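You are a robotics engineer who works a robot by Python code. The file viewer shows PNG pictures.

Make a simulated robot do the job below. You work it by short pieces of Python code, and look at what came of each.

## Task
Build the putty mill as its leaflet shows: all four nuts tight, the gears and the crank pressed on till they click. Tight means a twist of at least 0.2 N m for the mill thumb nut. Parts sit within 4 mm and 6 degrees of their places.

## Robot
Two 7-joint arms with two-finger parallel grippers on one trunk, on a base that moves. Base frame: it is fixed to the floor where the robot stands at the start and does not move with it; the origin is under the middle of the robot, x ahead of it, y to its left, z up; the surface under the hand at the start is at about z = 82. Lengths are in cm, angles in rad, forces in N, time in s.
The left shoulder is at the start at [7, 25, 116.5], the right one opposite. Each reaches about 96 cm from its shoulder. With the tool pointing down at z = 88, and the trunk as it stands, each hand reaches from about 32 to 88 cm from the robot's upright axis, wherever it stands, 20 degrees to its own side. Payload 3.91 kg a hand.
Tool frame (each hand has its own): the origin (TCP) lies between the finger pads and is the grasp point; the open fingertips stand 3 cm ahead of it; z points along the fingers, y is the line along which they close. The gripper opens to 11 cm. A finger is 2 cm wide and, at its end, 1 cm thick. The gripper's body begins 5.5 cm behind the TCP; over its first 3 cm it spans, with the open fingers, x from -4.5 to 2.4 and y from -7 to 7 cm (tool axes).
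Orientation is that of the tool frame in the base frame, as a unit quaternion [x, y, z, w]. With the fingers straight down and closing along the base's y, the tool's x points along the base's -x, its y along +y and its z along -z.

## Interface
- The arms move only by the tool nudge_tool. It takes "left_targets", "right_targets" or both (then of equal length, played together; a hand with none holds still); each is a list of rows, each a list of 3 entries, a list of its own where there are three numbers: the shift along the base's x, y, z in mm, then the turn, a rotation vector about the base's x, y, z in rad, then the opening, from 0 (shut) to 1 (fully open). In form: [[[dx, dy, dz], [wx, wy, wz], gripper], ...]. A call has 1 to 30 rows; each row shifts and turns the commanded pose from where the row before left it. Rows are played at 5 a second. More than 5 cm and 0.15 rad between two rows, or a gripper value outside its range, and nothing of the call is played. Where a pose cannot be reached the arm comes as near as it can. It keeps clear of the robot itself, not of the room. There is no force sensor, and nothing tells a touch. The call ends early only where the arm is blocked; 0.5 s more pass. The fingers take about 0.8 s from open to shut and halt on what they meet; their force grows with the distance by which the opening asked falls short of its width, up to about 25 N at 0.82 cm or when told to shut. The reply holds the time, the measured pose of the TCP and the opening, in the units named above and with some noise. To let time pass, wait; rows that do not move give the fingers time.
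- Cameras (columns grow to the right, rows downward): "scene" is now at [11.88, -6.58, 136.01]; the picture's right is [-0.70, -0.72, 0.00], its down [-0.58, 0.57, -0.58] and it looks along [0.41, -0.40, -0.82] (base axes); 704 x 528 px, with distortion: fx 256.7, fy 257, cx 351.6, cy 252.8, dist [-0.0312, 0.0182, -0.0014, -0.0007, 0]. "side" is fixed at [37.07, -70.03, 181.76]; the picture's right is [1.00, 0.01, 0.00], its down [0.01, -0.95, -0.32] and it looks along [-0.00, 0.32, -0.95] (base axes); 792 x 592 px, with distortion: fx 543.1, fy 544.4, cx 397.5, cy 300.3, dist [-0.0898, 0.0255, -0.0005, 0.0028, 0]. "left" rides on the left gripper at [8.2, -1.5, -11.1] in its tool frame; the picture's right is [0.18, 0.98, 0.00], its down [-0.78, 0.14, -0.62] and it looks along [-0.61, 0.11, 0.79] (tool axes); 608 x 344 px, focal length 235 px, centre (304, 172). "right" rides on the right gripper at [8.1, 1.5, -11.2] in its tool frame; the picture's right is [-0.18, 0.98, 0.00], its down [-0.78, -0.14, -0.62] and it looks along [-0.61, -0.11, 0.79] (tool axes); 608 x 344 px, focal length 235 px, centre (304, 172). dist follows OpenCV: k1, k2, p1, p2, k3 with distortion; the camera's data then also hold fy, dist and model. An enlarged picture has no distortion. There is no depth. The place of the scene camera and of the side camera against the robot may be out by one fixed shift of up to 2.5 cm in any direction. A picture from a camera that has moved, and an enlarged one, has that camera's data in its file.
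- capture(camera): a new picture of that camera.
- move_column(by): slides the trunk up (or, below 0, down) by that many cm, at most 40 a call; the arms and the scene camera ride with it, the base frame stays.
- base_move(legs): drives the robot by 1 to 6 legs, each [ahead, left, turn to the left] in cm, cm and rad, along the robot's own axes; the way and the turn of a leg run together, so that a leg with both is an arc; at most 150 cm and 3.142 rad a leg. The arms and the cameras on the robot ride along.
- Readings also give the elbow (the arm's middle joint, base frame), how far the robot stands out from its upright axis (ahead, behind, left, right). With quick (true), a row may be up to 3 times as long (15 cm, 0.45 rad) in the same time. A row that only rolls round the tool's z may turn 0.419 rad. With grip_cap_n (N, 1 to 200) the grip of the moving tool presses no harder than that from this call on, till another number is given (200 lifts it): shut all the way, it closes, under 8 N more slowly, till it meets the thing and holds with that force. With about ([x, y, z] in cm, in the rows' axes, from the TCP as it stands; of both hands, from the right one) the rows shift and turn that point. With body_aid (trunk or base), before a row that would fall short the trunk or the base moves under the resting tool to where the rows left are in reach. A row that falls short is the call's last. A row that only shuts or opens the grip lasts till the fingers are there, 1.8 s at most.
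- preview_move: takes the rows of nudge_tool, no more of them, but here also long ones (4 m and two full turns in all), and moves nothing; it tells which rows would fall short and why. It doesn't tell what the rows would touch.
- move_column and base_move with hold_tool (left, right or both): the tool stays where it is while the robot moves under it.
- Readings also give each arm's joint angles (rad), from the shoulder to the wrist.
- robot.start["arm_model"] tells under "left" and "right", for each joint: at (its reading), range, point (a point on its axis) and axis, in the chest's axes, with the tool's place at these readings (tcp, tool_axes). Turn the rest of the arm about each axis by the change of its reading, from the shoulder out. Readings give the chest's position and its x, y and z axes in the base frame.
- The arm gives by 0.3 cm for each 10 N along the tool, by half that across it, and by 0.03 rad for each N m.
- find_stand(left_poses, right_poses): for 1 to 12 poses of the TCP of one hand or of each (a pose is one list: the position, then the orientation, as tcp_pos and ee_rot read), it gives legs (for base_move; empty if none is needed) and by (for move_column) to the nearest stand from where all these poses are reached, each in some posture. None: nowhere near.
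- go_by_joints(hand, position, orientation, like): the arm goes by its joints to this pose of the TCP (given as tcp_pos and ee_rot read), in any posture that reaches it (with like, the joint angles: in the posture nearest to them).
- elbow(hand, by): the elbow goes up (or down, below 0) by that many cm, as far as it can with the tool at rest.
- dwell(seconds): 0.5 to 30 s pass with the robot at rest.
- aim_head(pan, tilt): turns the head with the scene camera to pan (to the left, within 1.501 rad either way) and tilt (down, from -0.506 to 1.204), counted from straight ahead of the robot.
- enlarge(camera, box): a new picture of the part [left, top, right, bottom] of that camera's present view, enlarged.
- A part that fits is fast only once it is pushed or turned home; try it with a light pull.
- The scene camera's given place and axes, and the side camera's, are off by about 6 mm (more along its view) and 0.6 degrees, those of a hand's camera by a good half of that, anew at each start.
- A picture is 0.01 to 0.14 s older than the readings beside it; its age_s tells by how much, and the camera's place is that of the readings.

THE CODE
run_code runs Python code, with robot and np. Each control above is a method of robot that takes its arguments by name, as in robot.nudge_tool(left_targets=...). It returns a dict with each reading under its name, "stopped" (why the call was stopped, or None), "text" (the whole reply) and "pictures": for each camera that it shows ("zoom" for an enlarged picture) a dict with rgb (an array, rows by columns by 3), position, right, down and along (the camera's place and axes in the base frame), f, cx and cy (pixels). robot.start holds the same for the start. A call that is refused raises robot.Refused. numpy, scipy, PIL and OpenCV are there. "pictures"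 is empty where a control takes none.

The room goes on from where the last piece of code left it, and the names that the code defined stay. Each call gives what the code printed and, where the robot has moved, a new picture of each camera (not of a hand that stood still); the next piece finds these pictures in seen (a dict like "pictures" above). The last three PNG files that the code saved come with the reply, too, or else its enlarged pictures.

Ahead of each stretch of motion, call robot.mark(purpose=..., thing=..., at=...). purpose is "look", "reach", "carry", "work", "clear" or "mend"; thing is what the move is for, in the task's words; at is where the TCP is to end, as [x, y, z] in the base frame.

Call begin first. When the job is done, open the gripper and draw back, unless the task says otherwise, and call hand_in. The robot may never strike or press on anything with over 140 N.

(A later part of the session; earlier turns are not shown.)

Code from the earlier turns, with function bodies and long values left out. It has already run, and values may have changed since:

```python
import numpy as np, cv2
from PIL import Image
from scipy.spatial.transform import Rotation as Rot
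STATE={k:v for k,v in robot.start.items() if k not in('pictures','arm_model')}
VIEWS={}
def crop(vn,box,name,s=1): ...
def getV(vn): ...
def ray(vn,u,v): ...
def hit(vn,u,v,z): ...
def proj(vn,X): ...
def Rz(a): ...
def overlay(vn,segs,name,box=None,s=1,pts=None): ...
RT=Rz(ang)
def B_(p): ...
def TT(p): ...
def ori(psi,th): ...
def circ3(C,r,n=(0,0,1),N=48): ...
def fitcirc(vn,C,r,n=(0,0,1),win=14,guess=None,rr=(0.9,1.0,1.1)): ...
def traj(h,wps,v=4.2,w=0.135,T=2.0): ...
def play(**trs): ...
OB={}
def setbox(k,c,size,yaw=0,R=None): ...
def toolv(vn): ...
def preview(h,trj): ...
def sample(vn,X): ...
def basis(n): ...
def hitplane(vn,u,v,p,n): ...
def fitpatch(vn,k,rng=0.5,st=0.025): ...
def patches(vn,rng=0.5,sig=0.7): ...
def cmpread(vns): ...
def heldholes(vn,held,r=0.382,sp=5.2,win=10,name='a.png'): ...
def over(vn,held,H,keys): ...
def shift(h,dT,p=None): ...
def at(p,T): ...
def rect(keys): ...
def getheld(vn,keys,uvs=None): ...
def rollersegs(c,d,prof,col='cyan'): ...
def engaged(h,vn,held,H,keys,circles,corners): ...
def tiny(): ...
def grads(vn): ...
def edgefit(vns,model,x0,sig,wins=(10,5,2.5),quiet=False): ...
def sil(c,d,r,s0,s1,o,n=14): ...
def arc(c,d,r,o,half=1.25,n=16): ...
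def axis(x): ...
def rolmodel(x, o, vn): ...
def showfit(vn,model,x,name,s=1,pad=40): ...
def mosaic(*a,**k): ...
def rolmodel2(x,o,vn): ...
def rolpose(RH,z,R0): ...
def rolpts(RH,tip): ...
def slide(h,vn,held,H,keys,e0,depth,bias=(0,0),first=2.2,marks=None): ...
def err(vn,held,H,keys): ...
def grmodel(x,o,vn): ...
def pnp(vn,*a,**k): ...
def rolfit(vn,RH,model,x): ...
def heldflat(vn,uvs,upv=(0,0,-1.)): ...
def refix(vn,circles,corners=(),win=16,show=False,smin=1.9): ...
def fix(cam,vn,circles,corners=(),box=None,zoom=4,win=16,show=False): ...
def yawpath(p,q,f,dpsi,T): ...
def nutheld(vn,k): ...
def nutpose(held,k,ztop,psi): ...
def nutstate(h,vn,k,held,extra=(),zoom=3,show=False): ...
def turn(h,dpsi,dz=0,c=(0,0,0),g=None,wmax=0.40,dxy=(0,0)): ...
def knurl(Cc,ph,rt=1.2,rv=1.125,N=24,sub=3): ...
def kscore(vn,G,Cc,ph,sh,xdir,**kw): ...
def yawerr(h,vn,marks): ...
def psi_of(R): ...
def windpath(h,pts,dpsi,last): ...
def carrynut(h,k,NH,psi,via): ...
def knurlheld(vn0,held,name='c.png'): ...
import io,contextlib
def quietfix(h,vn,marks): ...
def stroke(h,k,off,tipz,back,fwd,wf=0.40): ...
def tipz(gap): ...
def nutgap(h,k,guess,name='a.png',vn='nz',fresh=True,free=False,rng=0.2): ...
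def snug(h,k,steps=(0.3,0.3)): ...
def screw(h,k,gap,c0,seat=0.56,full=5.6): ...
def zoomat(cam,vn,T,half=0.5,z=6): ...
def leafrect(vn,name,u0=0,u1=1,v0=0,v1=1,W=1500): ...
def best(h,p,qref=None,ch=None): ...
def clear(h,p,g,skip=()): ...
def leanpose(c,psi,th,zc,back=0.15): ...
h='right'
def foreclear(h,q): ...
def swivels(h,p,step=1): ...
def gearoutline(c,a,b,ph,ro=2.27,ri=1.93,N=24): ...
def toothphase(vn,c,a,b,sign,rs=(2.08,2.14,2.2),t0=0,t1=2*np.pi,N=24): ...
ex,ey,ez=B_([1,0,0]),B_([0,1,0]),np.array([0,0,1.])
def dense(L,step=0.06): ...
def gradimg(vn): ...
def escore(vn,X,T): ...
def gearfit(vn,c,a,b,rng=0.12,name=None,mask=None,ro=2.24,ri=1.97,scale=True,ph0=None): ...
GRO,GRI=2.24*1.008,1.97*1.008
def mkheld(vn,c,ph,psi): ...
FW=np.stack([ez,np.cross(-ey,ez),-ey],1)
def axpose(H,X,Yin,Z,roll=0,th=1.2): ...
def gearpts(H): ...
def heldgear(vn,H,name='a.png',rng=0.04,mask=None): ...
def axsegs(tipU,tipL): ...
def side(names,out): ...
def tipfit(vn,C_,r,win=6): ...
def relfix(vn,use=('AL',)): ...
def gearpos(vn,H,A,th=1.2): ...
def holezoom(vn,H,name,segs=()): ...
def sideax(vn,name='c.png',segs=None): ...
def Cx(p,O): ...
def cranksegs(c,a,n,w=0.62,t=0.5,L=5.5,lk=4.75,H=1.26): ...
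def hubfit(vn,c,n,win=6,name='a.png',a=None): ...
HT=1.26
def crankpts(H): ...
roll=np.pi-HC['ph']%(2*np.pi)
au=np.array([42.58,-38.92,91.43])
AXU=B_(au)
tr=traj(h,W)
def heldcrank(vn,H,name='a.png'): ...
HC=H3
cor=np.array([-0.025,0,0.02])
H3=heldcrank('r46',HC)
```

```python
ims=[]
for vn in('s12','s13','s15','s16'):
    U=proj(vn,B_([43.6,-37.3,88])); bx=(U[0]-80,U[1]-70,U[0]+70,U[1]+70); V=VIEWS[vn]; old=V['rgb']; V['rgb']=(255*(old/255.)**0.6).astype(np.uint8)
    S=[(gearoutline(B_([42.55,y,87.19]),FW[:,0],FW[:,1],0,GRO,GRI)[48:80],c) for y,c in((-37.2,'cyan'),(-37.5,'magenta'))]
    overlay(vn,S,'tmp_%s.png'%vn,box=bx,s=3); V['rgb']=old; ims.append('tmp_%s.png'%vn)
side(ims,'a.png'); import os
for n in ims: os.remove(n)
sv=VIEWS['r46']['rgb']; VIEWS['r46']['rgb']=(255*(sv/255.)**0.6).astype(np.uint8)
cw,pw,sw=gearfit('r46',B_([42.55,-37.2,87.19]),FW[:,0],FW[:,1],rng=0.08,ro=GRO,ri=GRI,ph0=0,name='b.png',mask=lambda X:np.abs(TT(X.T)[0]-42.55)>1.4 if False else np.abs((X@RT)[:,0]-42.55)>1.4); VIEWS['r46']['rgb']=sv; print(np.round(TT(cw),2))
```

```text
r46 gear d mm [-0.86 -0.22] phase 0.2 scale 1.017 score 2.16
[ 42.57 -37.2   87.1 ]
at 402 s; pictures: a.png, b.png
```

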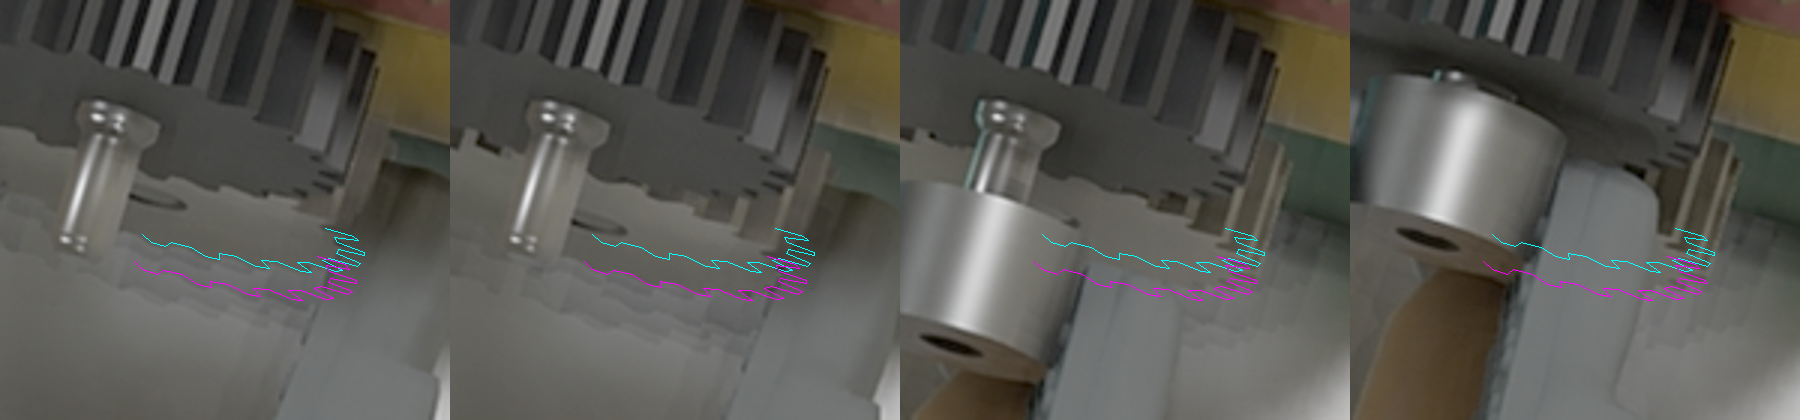

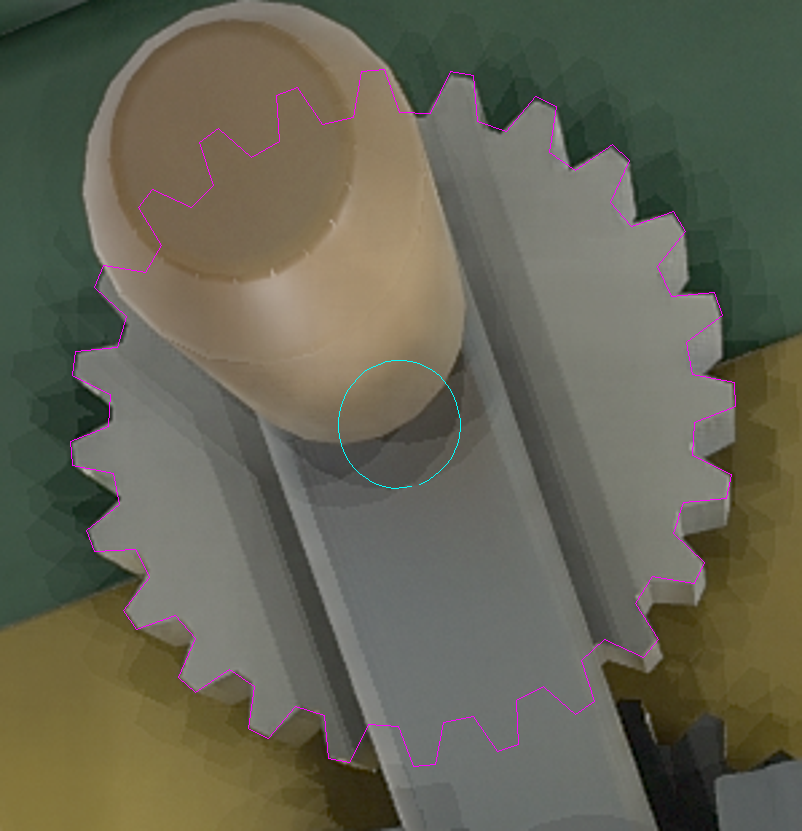

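```python
play(right=traj(h,[(shift(h,[0,-1.24,0]),0,0.3)],T=1.5))
relfix('r47',use=()); H3=heldcrank('r47',HC); e=gearpos('r47',H3,AXU,HT)
sideax('s17'); holezoom('r47',H3,'b.png'); Image.open('c1.png').save('e.png'); tiny()
```

```text
t 403.0 right tcpT [ 42.67 -41.03  92.47] err mm [-1.04  3.08  6.78] mrad [ 1.8 -4.3  5.8] w 1.86 q [ 0.65  1.35 -1.18  1.88  2.45 -0.9  -1.53] chest z 125.78
r47 pnp 1 pts, median err 0.09 [] [ 0.8 -1.7 -1.7] [-2.4  1.8 -3.4]
    ['L12']
r47 pnp 1 pts, median err 0.09 [] [ 0.8 -1.7 -1.7] [-2.4  1.8 -3.4]
r47 hub r 0.996 hole r 0.325 d mm [ 0.01 -0.   -0.01] [0.05 0.   0.02]
   knob r 0.660 dist 4.822 angle 190.68 | hang off plumb deg 0.6
inner face centre - tip mm [-0.36 12.37  0.09] Y -37.68 axis tilt mrad [-0.2  3.1] true-cmd mm [-1.07  3.4   5.07]
s17 pnp 17 pts, median err 0.22 [] [ 0.7 -0.3  0.2] [0.3 0.7 0.2]
    ['L04', 'L08', 'L12', 'L13', 'L16', 'L17', 'FEED', 'PF1', 'PF2', 'PB1', 'PB2', 'LF', 'LB', 'RF', 'RB', 'Sb', 'Sd']
at 403 s; pictures: scene, right, side, b.png, e.png, t.png
```

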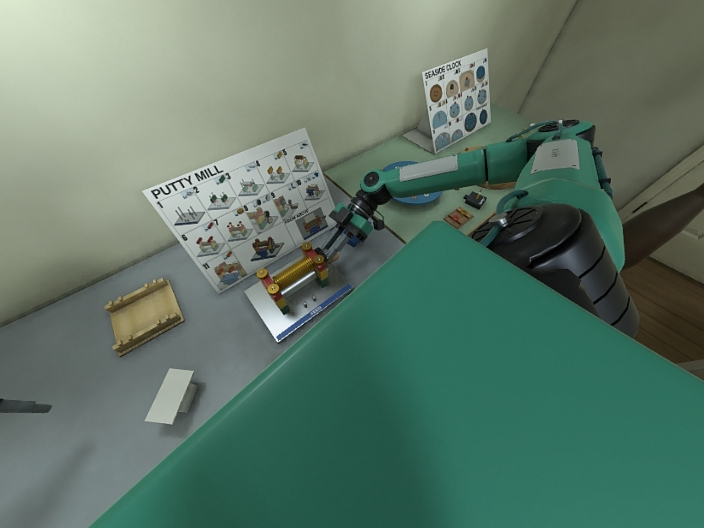

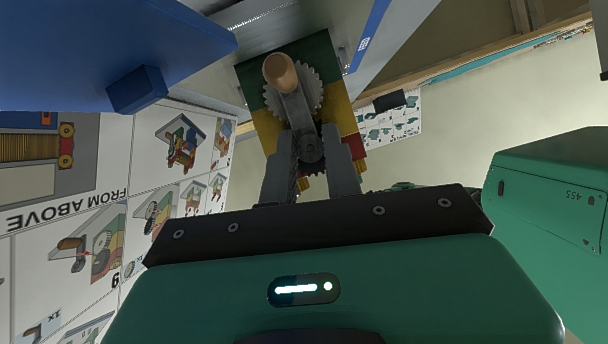

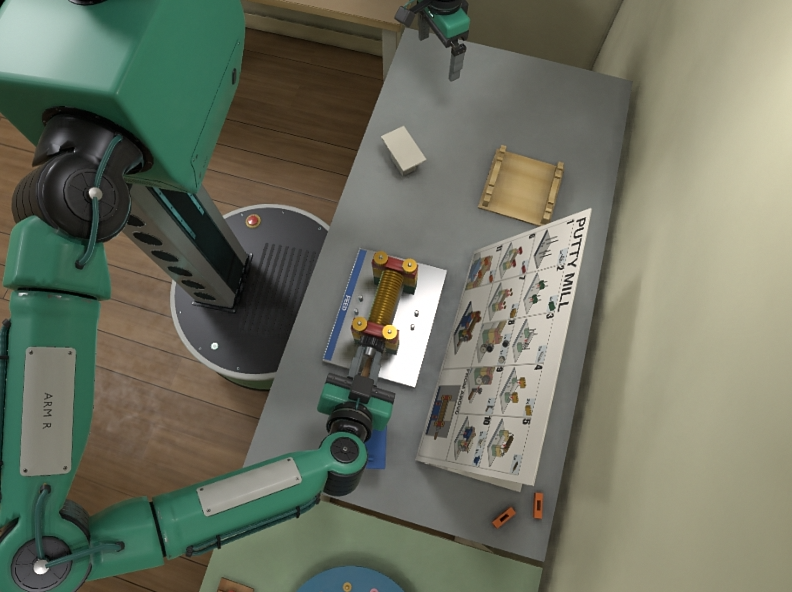

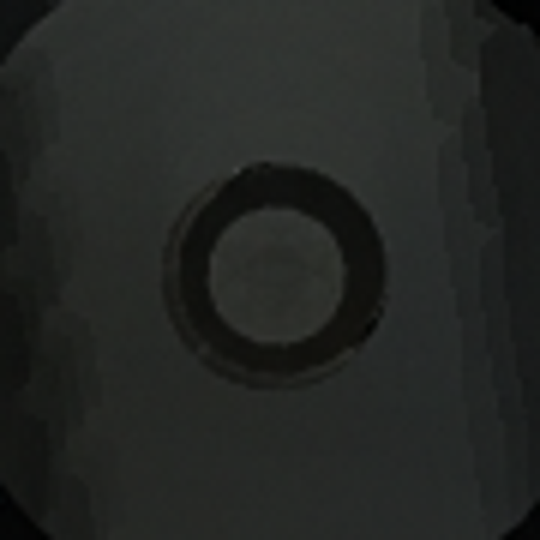

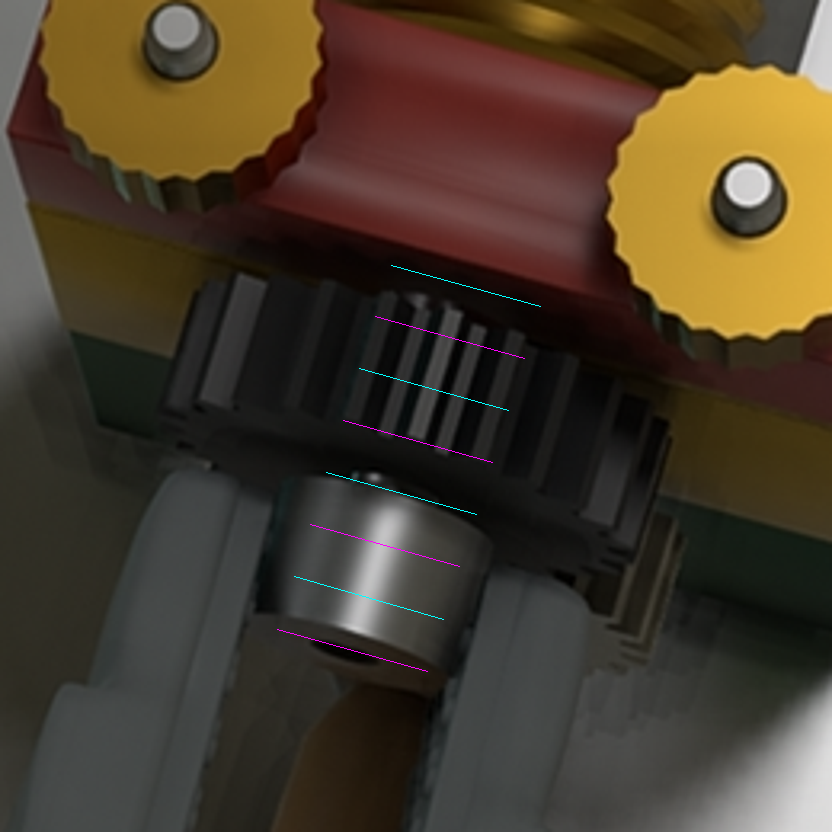

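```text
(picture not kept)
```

```python
setbox('crank',[42.57,-38.25,91.43],[2,1.3,2]); setbox('carm',[42.57,-37.9,88.5],[1.6,0.6,5.8]); setbox('knob',[42.6,-40.2,86.6],[1.8,4.2,1.8])
leafrect('r30','a.png',0.62,0.95,0.72,0.99,1400)
def tabsegs(x,tabs=True):
    cx,cy,yaw,zt,L,W,T,pl,pw,ox,oy=x[:11]; Rt=RT@Rz(yaw); c=B_([cx,cy,0]); S=[]
    def bx(lo,hi,col):
        Pn=np.array([[i,j,k] for i in(lo[0],hi[0]) for j in(lo[1],hi[1]) for k in(lo[2],hi[2])])@Rt.T+c
        return [(Pn[[i,j]],col) for i in range(8) for j in range(i) if bin(i^j).count('1')==1]
    S+=bx((-L/2,-W/2,zt-T),(L/2,W/2,zt),'magenta'); S+=bx((ox-pl/2,oy-pw/2,zt-5.82),(ox+pl/2,oy+pw/2,zt-T),'cyan')
    if tabs:
        for s in(1,-1): S+=bx((s*3.17-0.28,-0.85,zt),(s*3.17+0.28,0.85,zt+0.7),'yellow')
    return S
cB,aB,LB_,WB_=rect(['BTa','BTb','BTc','BTd']); cW,aW,LW_,WW_=rect(['WTa','WTb','WTc','WTd']); print(cB,aB,LB_,WB_,cW,aW,LW_,WW_)
xB=[cB[0],cB[1],np.deg2rad(aB),87.65,9.3,5.3,0.45,5.0,2.6,0,0]; xW=[cW[0],cW[1],np.deg2rad(aW),87.65,9.3,5.3,0.45,5.0,2.6,0,0]
def viewtab(vns,x,name,tabs,H=520):
    ims=[]
    for vn in vns:
        S=tabsegs(x,tabs); U=proj(vn,np.vstack([s for s,_ in S])); Hh,Ww=VIEWS[vn]['rgb'].shape[:2]; bx=(*np.maximum(U.min(0)-20,0),*np.minimum(U.max(0)+20,[Ww,Hh]))
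        overlay(vn,S,'tmp_%s.png'%vn,box=bx,s=H/(bx[3]-bx[1])); ims.append('tmp_%s.png'%vn)
    side(ims,name); [os.remove(n) for n in ims]
viewtab(['h0','s8','r0'],xB,'b.png',True) ; viewtab(['h0','r27','r42','s0'],xW,'c.png',False)
```

```text
[ 46.625 -52.067  87.629] -76.17568778835688 9.329443510208124 5.305775787503928 [36.343  4.775 87.662] -45.04169460760072 9.342208474651311 5.3467936335426804
at 403 s; pictures: a.png
```

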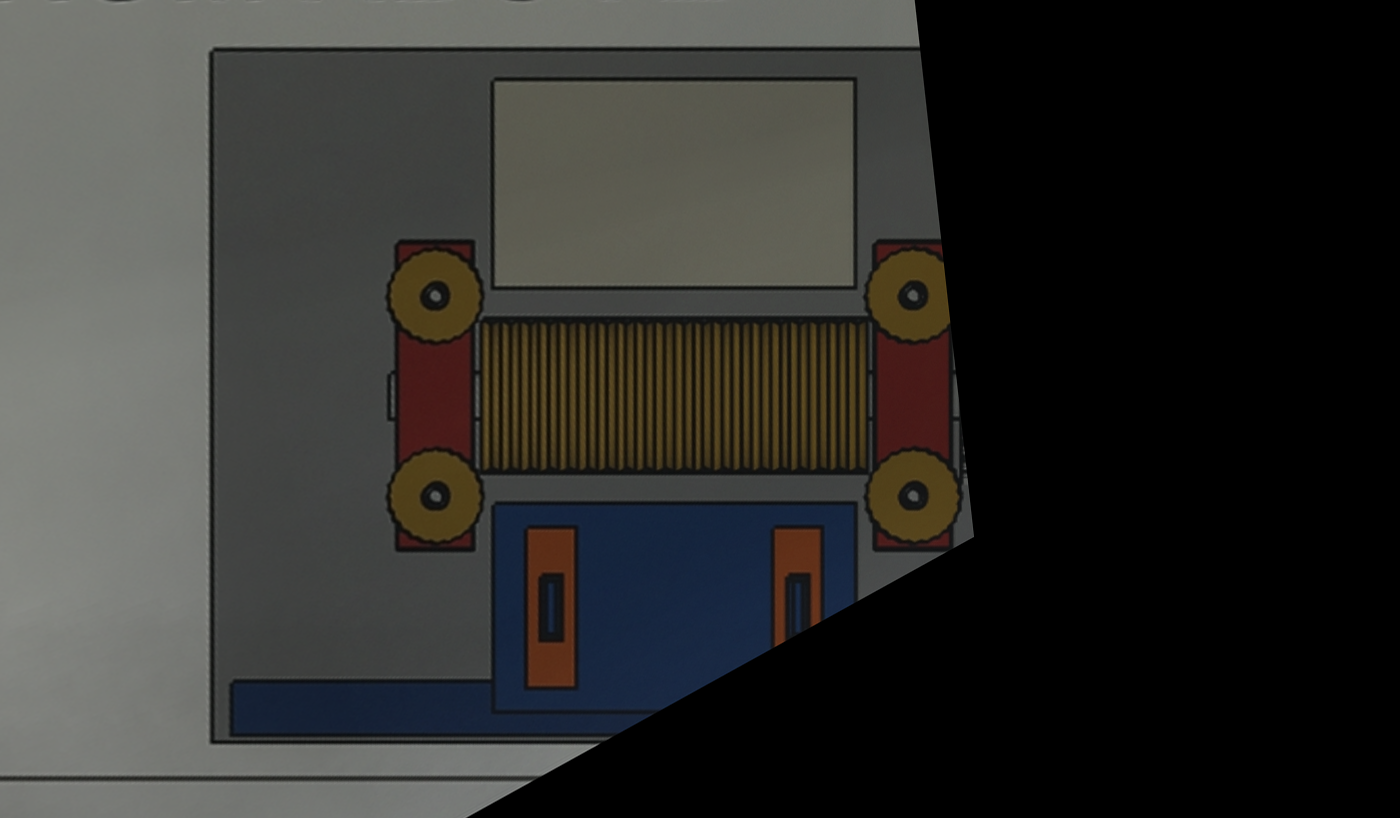

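```python
Image.open('b.png').save('d.png'); Image.open('c.png').save('e.png')
```

```text
at 403 s; pictures: none, as the robot has not moved
```

```python
def viewtab(vns,x,name,tabs,H=520):
    ims=[]
    for vn in vns:
        S=tabsegs(x,tabs); U=proj(vn,np.vstack([s for s,_ in S])); Hh,Ww=VIEWS[vn]['rgb'].shape[:2]; bx=(*np.maximum(U.min(0)-20,0),*np.minimum(U.max(0)+20,[Ww,Hh]))
        if bx[2]<bx[0]+20 or bx[3]<bx[1]+20: continue
        b=io.BytesIO(); b.name='x.png'; overlay(vn,S,b,box=bx,s=H/(bx[3]-bx[1])); ims.append(b)
    side(ims,name)
import io
viewtab(['h0','s8','r0'],xB,'g.png',True) ; viewtab(['h0','r27','r42','s0'],xW,'h.png',False)
```

```text
at 403 s; pictures: none, as the robot has not moved
```

```python
for n in('g.png','h.png'):
    im=Image.open(n); print(im.size); f=min(1,1800/im.width); im.resize((int(im.width*f),int(im.height*f)),Image.LANCZOS).save({'g.png':'a.png','h.png':'b.png'}[n])
```

```text
(2020, 519)
(2387, 520)
at 403 s; pictures: a.png, b.png
```

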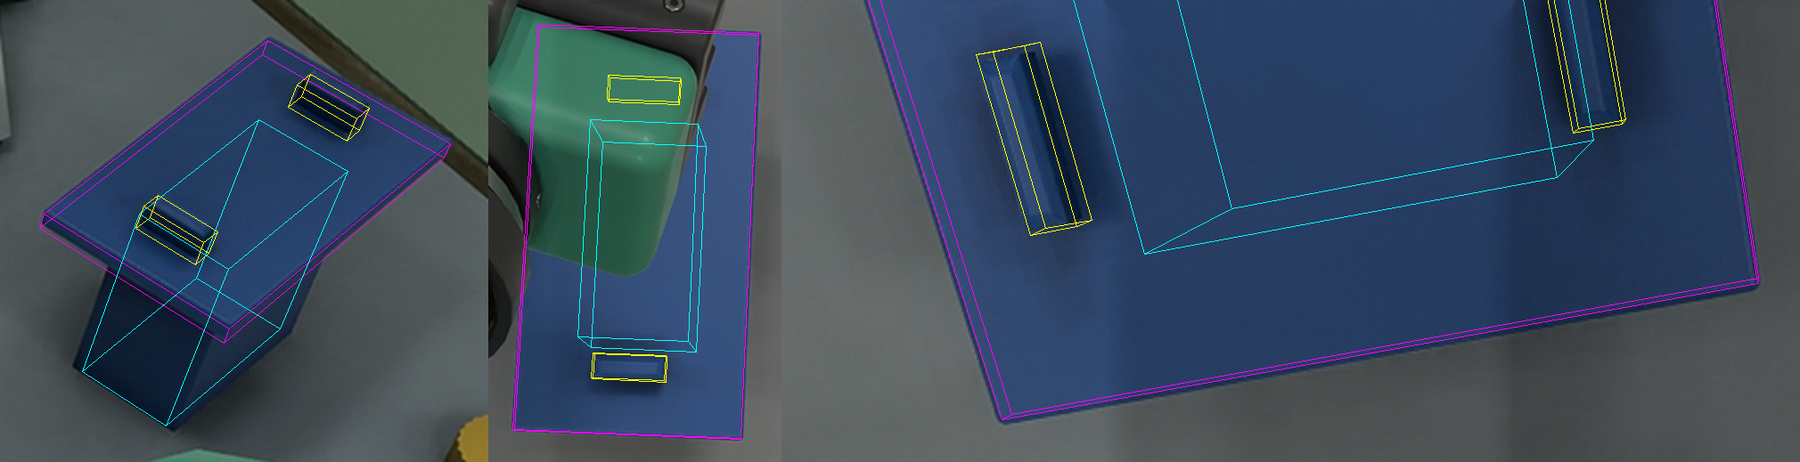

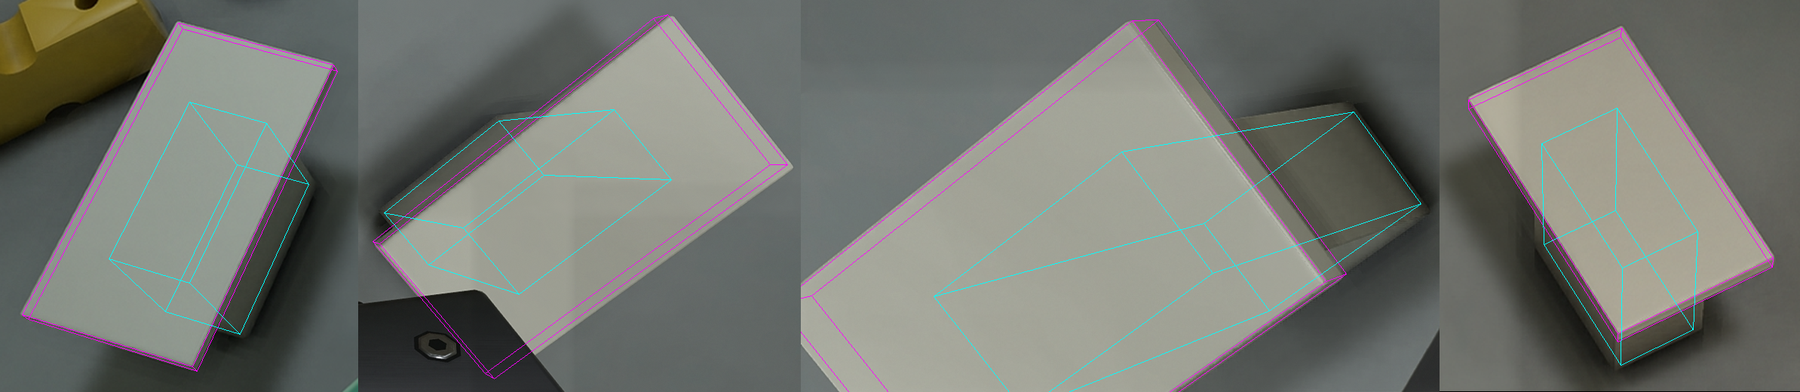

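```python
def rayhit(o,Pn,lo,hi,eps=0.03):
    d=Pn-o; lo=np.array(lo)+eps; hi=np.array(hi)-eps
    with np.errstate(divide='ignore',invalid='ignore'):
        t1=(lo-o)/d; t2=(hi-o)/d
    tn=np.minimum(t1,t2).max(1); tf=np.maximum(t1,t2).min(1); return (tn<tf)&(tn<1)&(tf>0)
def gripocc(vn,Pw):
    V,_=getV(vn)
    if V['cam'] not in('left','right'): return np.zeros(len(Pw),bool)
    R,t=toolv(vn); o=R.T@(ray(vn,0,0)[0]-t); Pn=(Pw-t)@R; w=V['state'][V['cam']+'_gripper_width']/2
    m=rayhit(o,Pn,(-3,-6.8,-11),(2.55,6.8,-5.3),0)
    for s in(1,-1):
        for (a,b,z0,z1) in((w-0.1,w+1.15,0,3.15),(w-0.1,w+1.9,-6,0.7)):
            m|=rayhit(o,Pn,(-1.2,min(s*a,s*b),z0),(1.2,max(s*a,s*b),z1),0)
    return m
class BoxModel:
    """parts(x) -> R,t,[(lo,hi)]; edges are kept where they are visible and on the outline or on a top face"""
    def __init__(s,parts,step=0.25,trim=0.2,silonly=True,occ=()): s.parts=parts; s.step=step; s.trim=trim; s.vis={}; s.silonly=silonly; s.occ=occ
    def __call__(s,x,o,vn):
        R,t,Bx=s.parts(x)
        if vn not in s.vis:
            ol=R.T@(o-t); E=[]
            for bi,(lo,hi) in enumerate(Bx):
                lh=np.array([lo,hi],float)
                for ax in range(3):
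                    i,j=[k for k in range(3) if k!=ax]; Ln=lh[1,ax]-lh[0,ax]
                    if Ln<2*s.trim+0.2: continue
                    for a in(0,1):
                        for b in(0,1):
                            va=(ol[i]-lh[a,i])*(2*a-1)>0; vb=(ol[j]-lh[b,j])*(2*b-1)>0
                            if not(va or vb) or (s.silonly and va and vb): continue
                            f=np.linspace(s.trim/Ln,1-s.trim/Ln,max(3,int(Ln/s.step))); Pn=np.zeros((len(f),3)); Pn[:,ax]=lh[0,ax]+f*Ln; Pn[:,i]=lh[a,i]; Pn[:,j]=lh[b,j]
                            ok=np.ones(len(f),bool); Pw=Pn@R.T+t
                            for k,(l2,h2) in enumerate(Bx):
                                if k!=bi: ok&=~rayhit(ol,Pn,l2,h2,-0.06)
                            ok&=~gripocc(vn,Pw)
                            for k in s.occ: c_,hs,Rb=OB[k]; ok&=~rayhit(Rb.T@(TT(o)-c_),(Pw@RT-c_)@Rb,-hs,hs,-0.05)
                            if ok.sum()>=3: E.append((bi,ax,i,j,a,b,f[ok]))
            s.vis[vn]=E
        L=[]
        for bi,ax,i,j,a,b,f in s.vis[vn]:
            lh=np.array(Bx[bi],float); Pn=np.zeros((len(f),3)); Pn[:,ax]=lh[0,ax]+f*(lh[1,ax]-lh[0,ax]); Pn[:,i]=lh[a,i]; Pn[:,j]=lh[b,j]; L.append(Pn@R.T+t)
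        return L
def tabparts(x):   # top centre, yaw, tilts, L, W, T, post L, post W, post offsets, height
    L,W,T,pl,pw,ox,oy,Ht=x[6:14]
    return RT@Rot.from_rotvec([x[4],x[5],0]).as_matrix()@Rz(x[3]),B_(x[:3]),[((-L/2,-W/2,-T),(L/2,W/2,0)),((ox-pl/2,oy-pw/2,-Ht),(ox+pl/2,oy+pw/2,-T))]
def multifit(vns,model,x,name,H=420):
    ims=[]
    for vn in vns:
        L=model(x,ray(vn,0,0)[0],vn); U=proj(vn,np.vstack(L)); Hh,Ww=VIEWS[vn]['rgb'].shape[:2]; bx=(*np.maximum(U.min(0)-20,0),*np.minimum(U.max(0)+20,[Ww,Hh]))
        b=io.BytesIO(); b.name='x.png'; overlay(vn,[(l,'magenta') for l in L],b,box=bx,s=H/(bx[3]-bx[1])); ims.append(b)
    b=io.BytesIO(); b.name='x.png'; side(ims,b); im=Image.open(b); f=min(1,1900/im.width); im.resize((int(im.width*f),int(im.height*f)),Image.LANCZOS).save(name)
sg=[.2,.2,.1,.02,1e-5,1e-5,.1,.1,.1,.2,.2,.2,.2,.1]
mB=BoxModel(tabparts); vB=['h0','s0','s2','h1','r31','r32','r44']; xB=edgefit(vB,mB,[cB[0],cB[1],87.65,np.deg2rad(aB),0,0,9.4,5.4,.4,5.2,3.0,0,0,5.82],sg); print(np.round(xB,3),np.rad2deg(xB[3])); multifit(vB[:2]+vB[4:6],mB,xB,'a.png')
mW=BoxModel(tabparts); vW=['h0','s0','s2','h1','r27','r42']; xW=edgefit(vW,mW,[cW[0],cW[1],87.65,np.deg2rad(aW),0,0,9.4,5.4,.4,5.2,3.0,0,0,5.82],sg); print(np.round(xW,3),np.rad2deg(xW[3])); multifit(vW[:2]+vW[4:6],mW,xW,'b.png')
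```

```text
edges 497 inl 0.91 med 0.14
[ 46.634 -52.078  87.723  -1.332  -0.     -0.      9.387   5.384  -0.046   5.153   3.159   0.026   0.014   5.94 ] -76.31531335486055
edges 640 inl 0.76 med 0.34
[36.417  4.852 87.728 -0.787  0.     0.     9.37   5.165  0.397  5.192  3.125 -0.008 -0.097  5.91 ] -45.07102023010971
at 403 s; pictures: a.png, b.png
```

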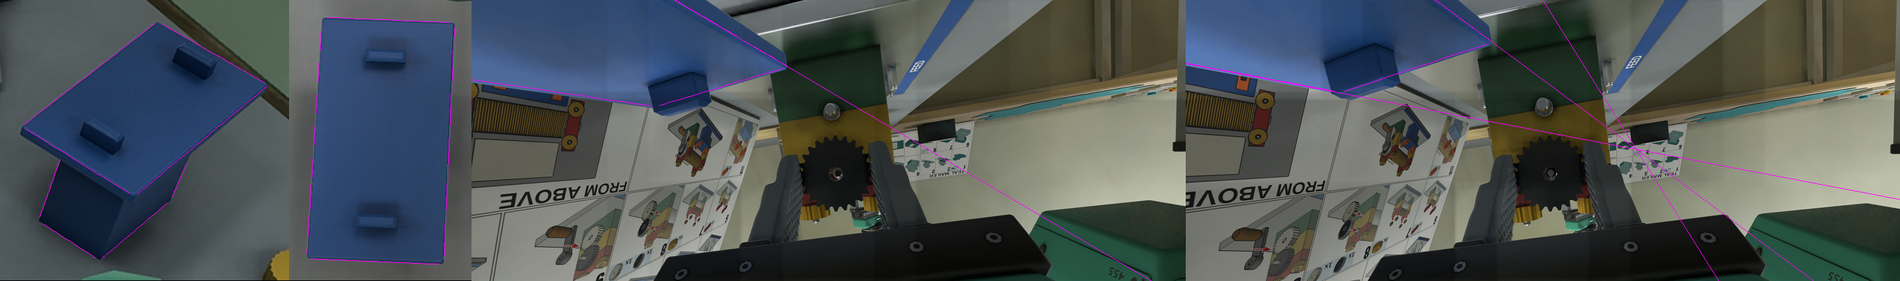

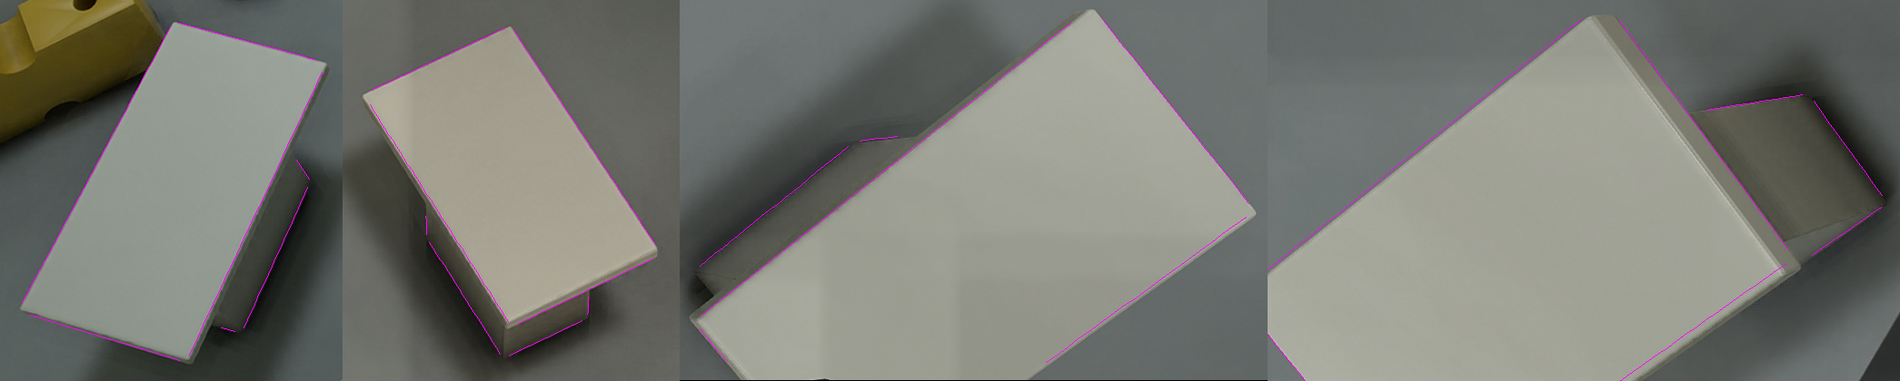

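```python
class TopModel(BoxModel):
    def __call__(s,x,o,vn):
        if vn not in s.vis:
            s.silonly=False; BoxModel.__call__(s,x,o,vn); allE=s.vis.pop(vn); s.silonly=True; BoxModel.__call__(s,x,o,vn); silE=s.vis[vn]
            s.vis[vn]=[e for e in allE if e[0]==0 and e[3]==2 and e[5]==1]+[e for e in silE if e[0]!=0]
            L=BoxModel.__call__(s,x,o,vn); al=np.array(getV(vn)[0]['along']); s.vis[vn]=[(*e[:6],e[6][(l-o)@al>4]) for e,l in zip(s.vis[vn],L) if ((l-o)@al>4).sum()>=3]
        return BoxModel.__call__(s,x,o,vn)
sg=[.2,.2,.1,.02,1e-5,1e-5,.1,.1,1e-5,.2,.2,.2,.2,.1]
mB=TopModel(tabparts); vB=['h0','s0','s2','h1','r0','r31']; xB=edgefit(vB,mB,[46.63,-52.08,87.72,-1.332,0,0,9.35,5.35,.45,5.2,3.2,0,0,5.9],sg,wins=(4,2.5)); print(np.round(xB,3),np.rad2deg(xB[3])); multifit(vB[:2]+vB[4:6],mB,xB,'a.png')
mW=TopModel(tabparts); vW=['h0','s0','s2','h1','r27','r42']; xW=edgefit(vW,mW,[36.36,4.78,87.72,-0.787,0,0,9.35,5.35,.45,5.2,3.2,0,0,5.9],sg,wins=(6,2.5)); print(np.round(xW,3),np.rad2deg(xW[3])); multifit(vW[:2]+vW[4:6],mW,xW,'b.png')
q=np.array(STATE['right_joint angles'])
for ps in(0,180):
    for T in([46.6,-52,89.9],[32,-28.7,93.6],[33.5,-28.7,93.6],[36.3,-28.7,91.3]):
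        p=(ori(ps,0),B_(T)); s=best('right',p,np.array([.7,.9,-.9,2.3,1.1,-1.8,1.1 if ps==0 else -2.])); print('R',ps,T,None if s is None else (np.round(s[:7],2),np.round(TT(s[7:10])),round(s[-1],2),foreclear('right',s[:7])))
ql=np.array(STATE['left_joint angles']); print(ql)
for ps in(0,180):
    for T in([52,-28.7,93.6],[48.8,-28.7,91.3]):
        p=(ori(ps,0),B_(T)); s=best('left',p,ql); print('L',ps,T,None if s is None else (np.round(s[:7],2),np.round(TT(s[7:10])),round(s[-1],2),foreclear('left',s[:7])),clear('left',p,0.9))
```

```text
edges 544 inl 0.94 med 0.18
[ 46.632 -52.067  87.76   -1.332   0.      0.      9.368   5.373   0.45    5.154   3.162   0.012   0.001   5.948] -76.29438763622457
edges 664 inl 0.82 med 0.24
[36.355  4.785 87.738 -0.786  0.     0.     9.361  5.337  0.45   5.194  3.126 -0.01  -0.008  5.917] -45.05251607932045
R 0 [46.6, -52, 89.9] (array([ 0.59,  1.25, -0.88,  1.98,  1.21, -1.43,  0.74]), array([ 18., -75., 115.]), np.float64(0.54), ('leaf', 15.0))
R 0 [32, -28.7, 93.6] (array([ 0.61,  0.77, -1.03,  2.43,  0.98, -1.89,  1.46]), array([ 26., -64., 102.]), np.float64(0.08), ('nRF', 11.8))
R 0 [33.5, -28.7, 93.6] (array([ 0.63,  0.77, -1.02,  2.4 ,  0.99, -1.88,  1.43]), array([ 27., -64., 102.]), np.float64(0.12), ('nRF', 11.3))
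R 0 [36.3, -28.7, 91.3] (array([ 0.76,  0.82, -1.19,  2.3 ,  1.01, -1.73,  1.41]), array([ 29., -65., 106.]), np.float64(0.22), ('RF', 9.5))
R 180 [46.6, -52, 89.9] (array([ 0.59,  1.25, -0.88,  1.98,  1.21, -1.43, -2.4 ]), array([ 18., -75., 115.]), np.float64(0.54), ('leaf', 15.0))
R 180 [32, -28.7, 93.6] (array([ 0.61,  0.77, -1.03,  2.43,  0.98, -1.89, -1.68]), array([ 26., -64., 102.]), np.float64(0.08), ('nRF', 11.8))
R 180 [33.5, -28.7, 93.6] (array([ 0.63,  0.77, -1.02,  2.4 ,  0.99, -1.88, -1.71]), array([ 27., -64., 102.]), np.float64(0.12), ('nRF', 11.3))
R 180 [36.3, -28.7, 91.3] (array([ 0.76,  0.82, -1.19,  2.3 ,  1.01, -1.73, -1.73]), array([ 29., -65., 106.]), np.float64(0.22), ('RF', 9.5))
[ 1.648  1.197 -1.871  2.201 -1.684  1.363 -1.436]
L 0 [52, -28.7, 93.6] (array([ 1.43, -0.17, -1.75,  1.22, -1.65,  1.38, -1.82]), array([ 41.,   6., 120.]), np.float64(0.23), ('leaf', 12.4)) {}
L 0 [48.8, -28.7, 91.3] (array([ 1.39, -0.15, -1.77,  1.31, -1.7 ,  1.36, -1.74]), array([ 41.,   7., 118.]), np.float64(0.25), ('LB', 10.8)) {('body', 'LB'): 1.71, ('body', 'RB'): 1.7, ('fing', 'G1'): 1.66, ('fing', 'G2'): 1.65, ('fing', 'Y2'): 1.04, ('fing', 'Y1'): 1.18, ('fing', 'R1'): 1.17, ('fing', 'R2'): 1.15, ('fing', 'nLB'): 1.32, ('fing', 'nRB'): 1.3}
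L 180 [52, -28.7, 93.6] (array([ 1.43, -0.17, -1.75,  1.22, -1.65,  1.38,  1.32]), array([ 41.,   6., 120.]), np.float64(0.23), ('leaf', 12.4)) {}
L 180 [48.8, -28.7, 91.3] (array([ 1.39, -0.15, -1.77,  1.31, -1.7 ,  1.36,  1.4 ]), array([ 41.,   7., 118.]), np.float64(0.25), ('LB', 10.8)) {('body', 'LB'): 1.71, ('body', 'RB'): 1.7, ('fing', 'G1'): 1.66, ('fing', 'G2'): 1.65, ('fing', 'Y2'): 1.04, ('fing', 'Y1'): 1.18, ('fing', 'R1'): 1.17, ('fing', 'R2'): 1.15, ('fing', 'nLB'): 1.32, ('fing', 'nRB'): 1.3}
at 403 s; pictures: a.png, b.png
```

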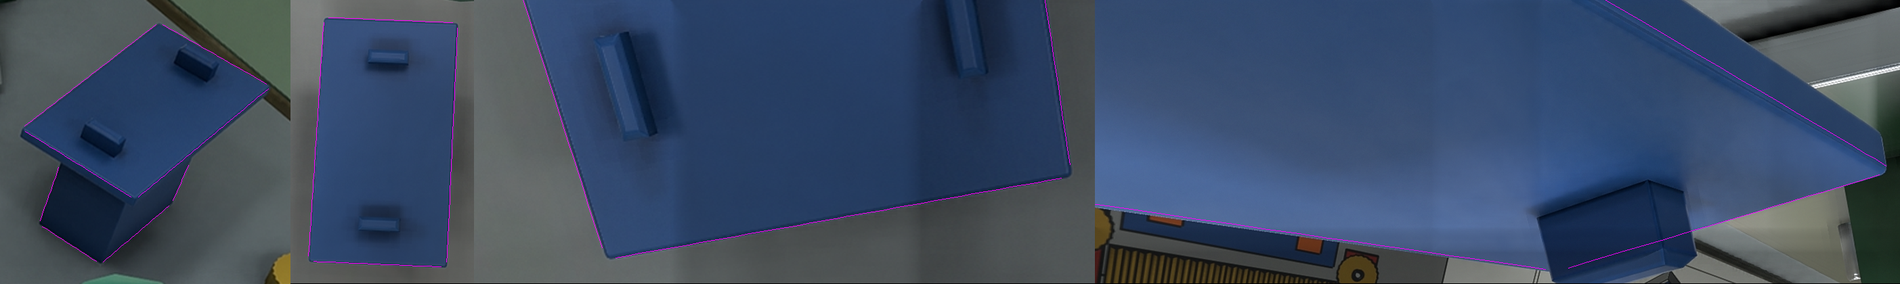

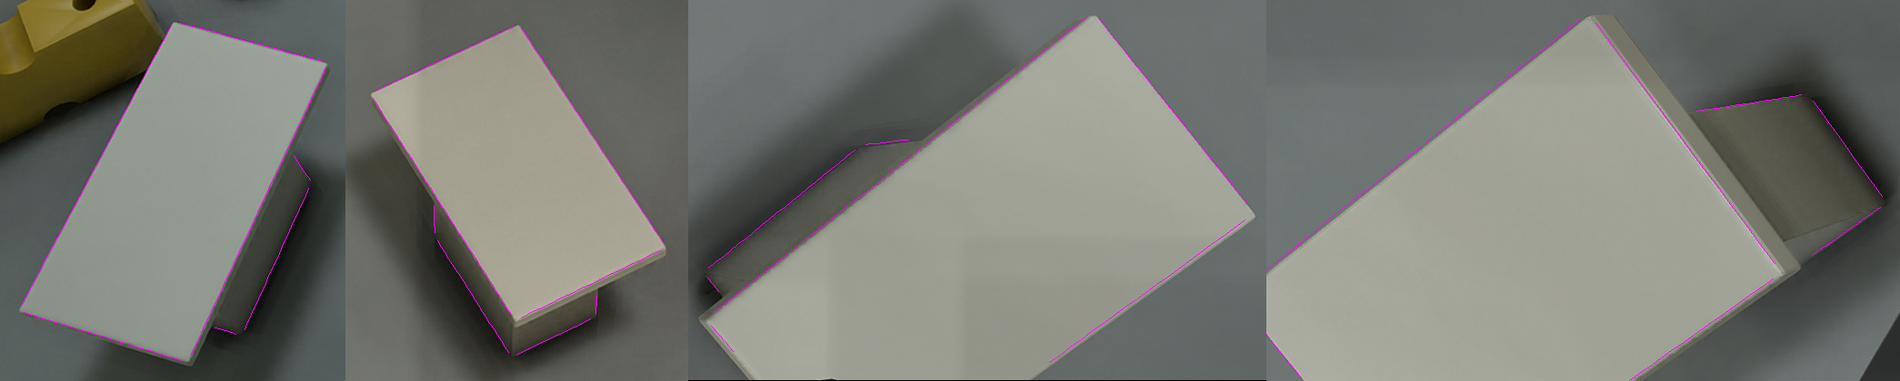

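```python
V=mosaic('side',[420,440,600,570],6,'s18'); Image.fromarray(V['rgb']).save('a.png')
res=[]
for vn,V in VIEWS.items():
    try:
        c=B_([75,-55,83]); o=ray(vn,0,0)[0]; U=proj(vn,c); H,W=V['rgb'].shape[:2]
        if (c-o)@V['along']>0 and 0<U[0]<W and 0<U[1]<H and not gripocc(vn,c[None])[0]: res.append((round(V['f']/np.linalg.norm(c-o),1),vn,np.round(TT(o)).tolist()))
    except Exception as e: pass
print(sorted(res)[::-1][:14])
V=VIEWS['r35']; print(np.round(TT(hit('r35',1227*4/3,398*4/3,82.1)),1),np.round(TT(hit('r35',1545*4/3,315*4/3,82.1)),1), 'table edge',np.round(TT(hit('r35',700*4/3,375*4/3,81.83)),1))
```

```text
[(np.float64(46.0), 'r8', [65.0, -58.0, 100.0]), (np.float64(37.6), 'r7', [64.0, -59.0, 105.0]), (np.float64(30.2), 's18', [53.0, -58.0, 182.0]), (np.float64(26.3), 's0', [53.0, -58.0, 182.0]), (np.float64(22.9), 'r0', [44.0, -46.0, 123.0]), (np.float64(18.7), 'r15', [44.0, -29.0, 112.0]), (np.float64(15.5), 'h0', [12.0, -3.0, 136.0]), (np.float64(14.3), 'r16', [44.0, -29.0, 111.0]), (np.float64(13.8), 'r26', [42.0, -26.0, 109.0]), (np.float64(13.8), 'r25', [42.0, -26.0, 109.0]), (np.float64(10.3), 'h0b', [12.0, -3.0, 136.0]), (np.float64(10.2), 's0b', [53.0, -58.0, 182.0]), (np.float64(7.6), 'sd10', [53.0, -58.0, 182.0]), (np.float64(5.1), 'h9', [9.0, -19.0, 146.0])]
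[ 74.6 -11.4  82.1] [ 73.5 -19.6  82.1] table edge [81.1  2.4 81.8]
at 403 s; pictures: t.png, a.png
```

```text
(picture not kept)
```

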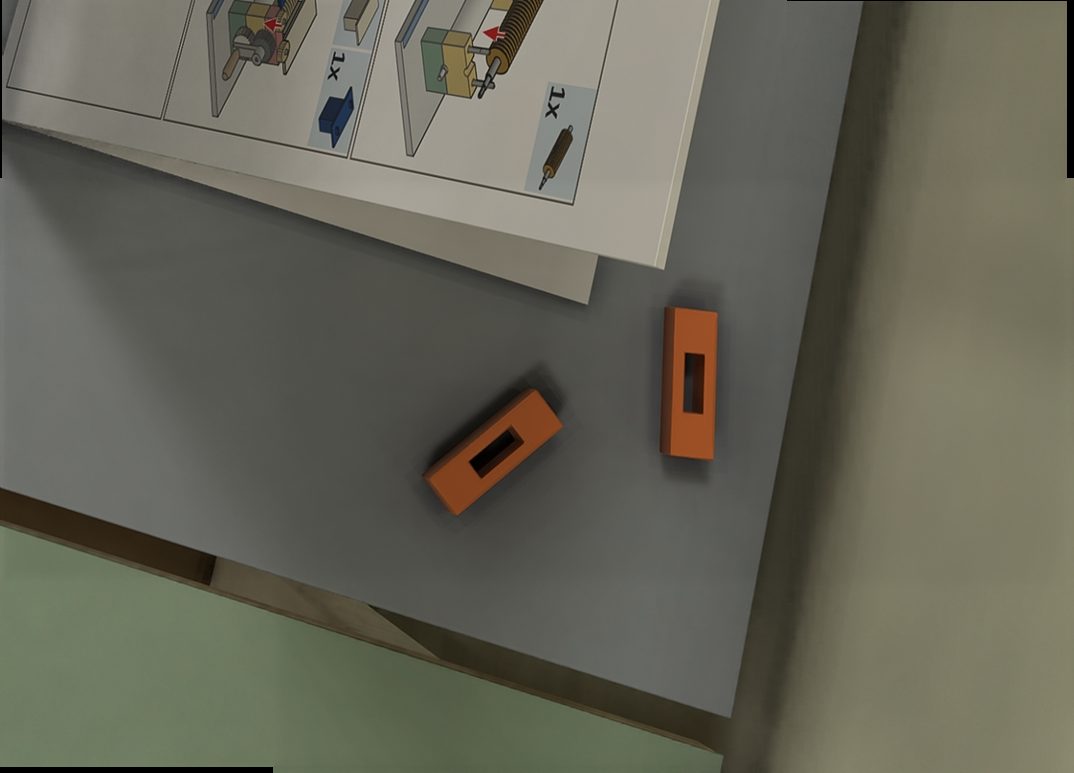

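```python
for uv in((5,128),(240,182),(5,178),(245,222)): print('floor',np.round(TT(hit('sd9',*uv,0)),1))
o=TT(ray('sd9',0,0)[0])
for uv in((862,168),(937,2)):
    d=TT(ray('sd9',*uv)[1]); print('corner dX/dY',d[0]/d[1],np.round(o,1))
o=TT(ray('h9',0,0)[0])
for uv in((1026,222),(1139,2)):
    d=TT(ray('h9',*uv)[1]); print('right corner dX/dY',d[0]/d[1],np.round(o,1))
crop('sd9',(0,0,1000,330),'a.png',1.8)
V=VIEWS['r8']; Image.fromarray(V['rgb']).resize((V['rgb'].shape[1]*3//4,V['rgb'].shape[0]*3//4)).save('b.png')
V=VIEWS['r7']; Image.fromarray(V['rgb']).resize((V['rgb'].shape[1]*3//4,V['rgb'].shape[0]*3//4)).save('c.png')
```

```text
floor [-35.3  96.7   0. ]
floor [ 0.7 96.8  0. ]
floor [-32.3  88.1   0. ]
floor [ 3.4 90.2  0. ]
corner dX/dY 0.1853454100517594 [ 53.1 -57.6 181.5]
corner dX/dY 0.1832042470551366 [ 53.1 -57.6 181.5]
right corner dX/dY -0.31688678133574877 [  8.8 -18.5 145.8]
right corner dX/dY -0.32054673282215634 [  8.8 -18.5 145.8]
at 403 s; pictures: a.png, b.png, c.png
```

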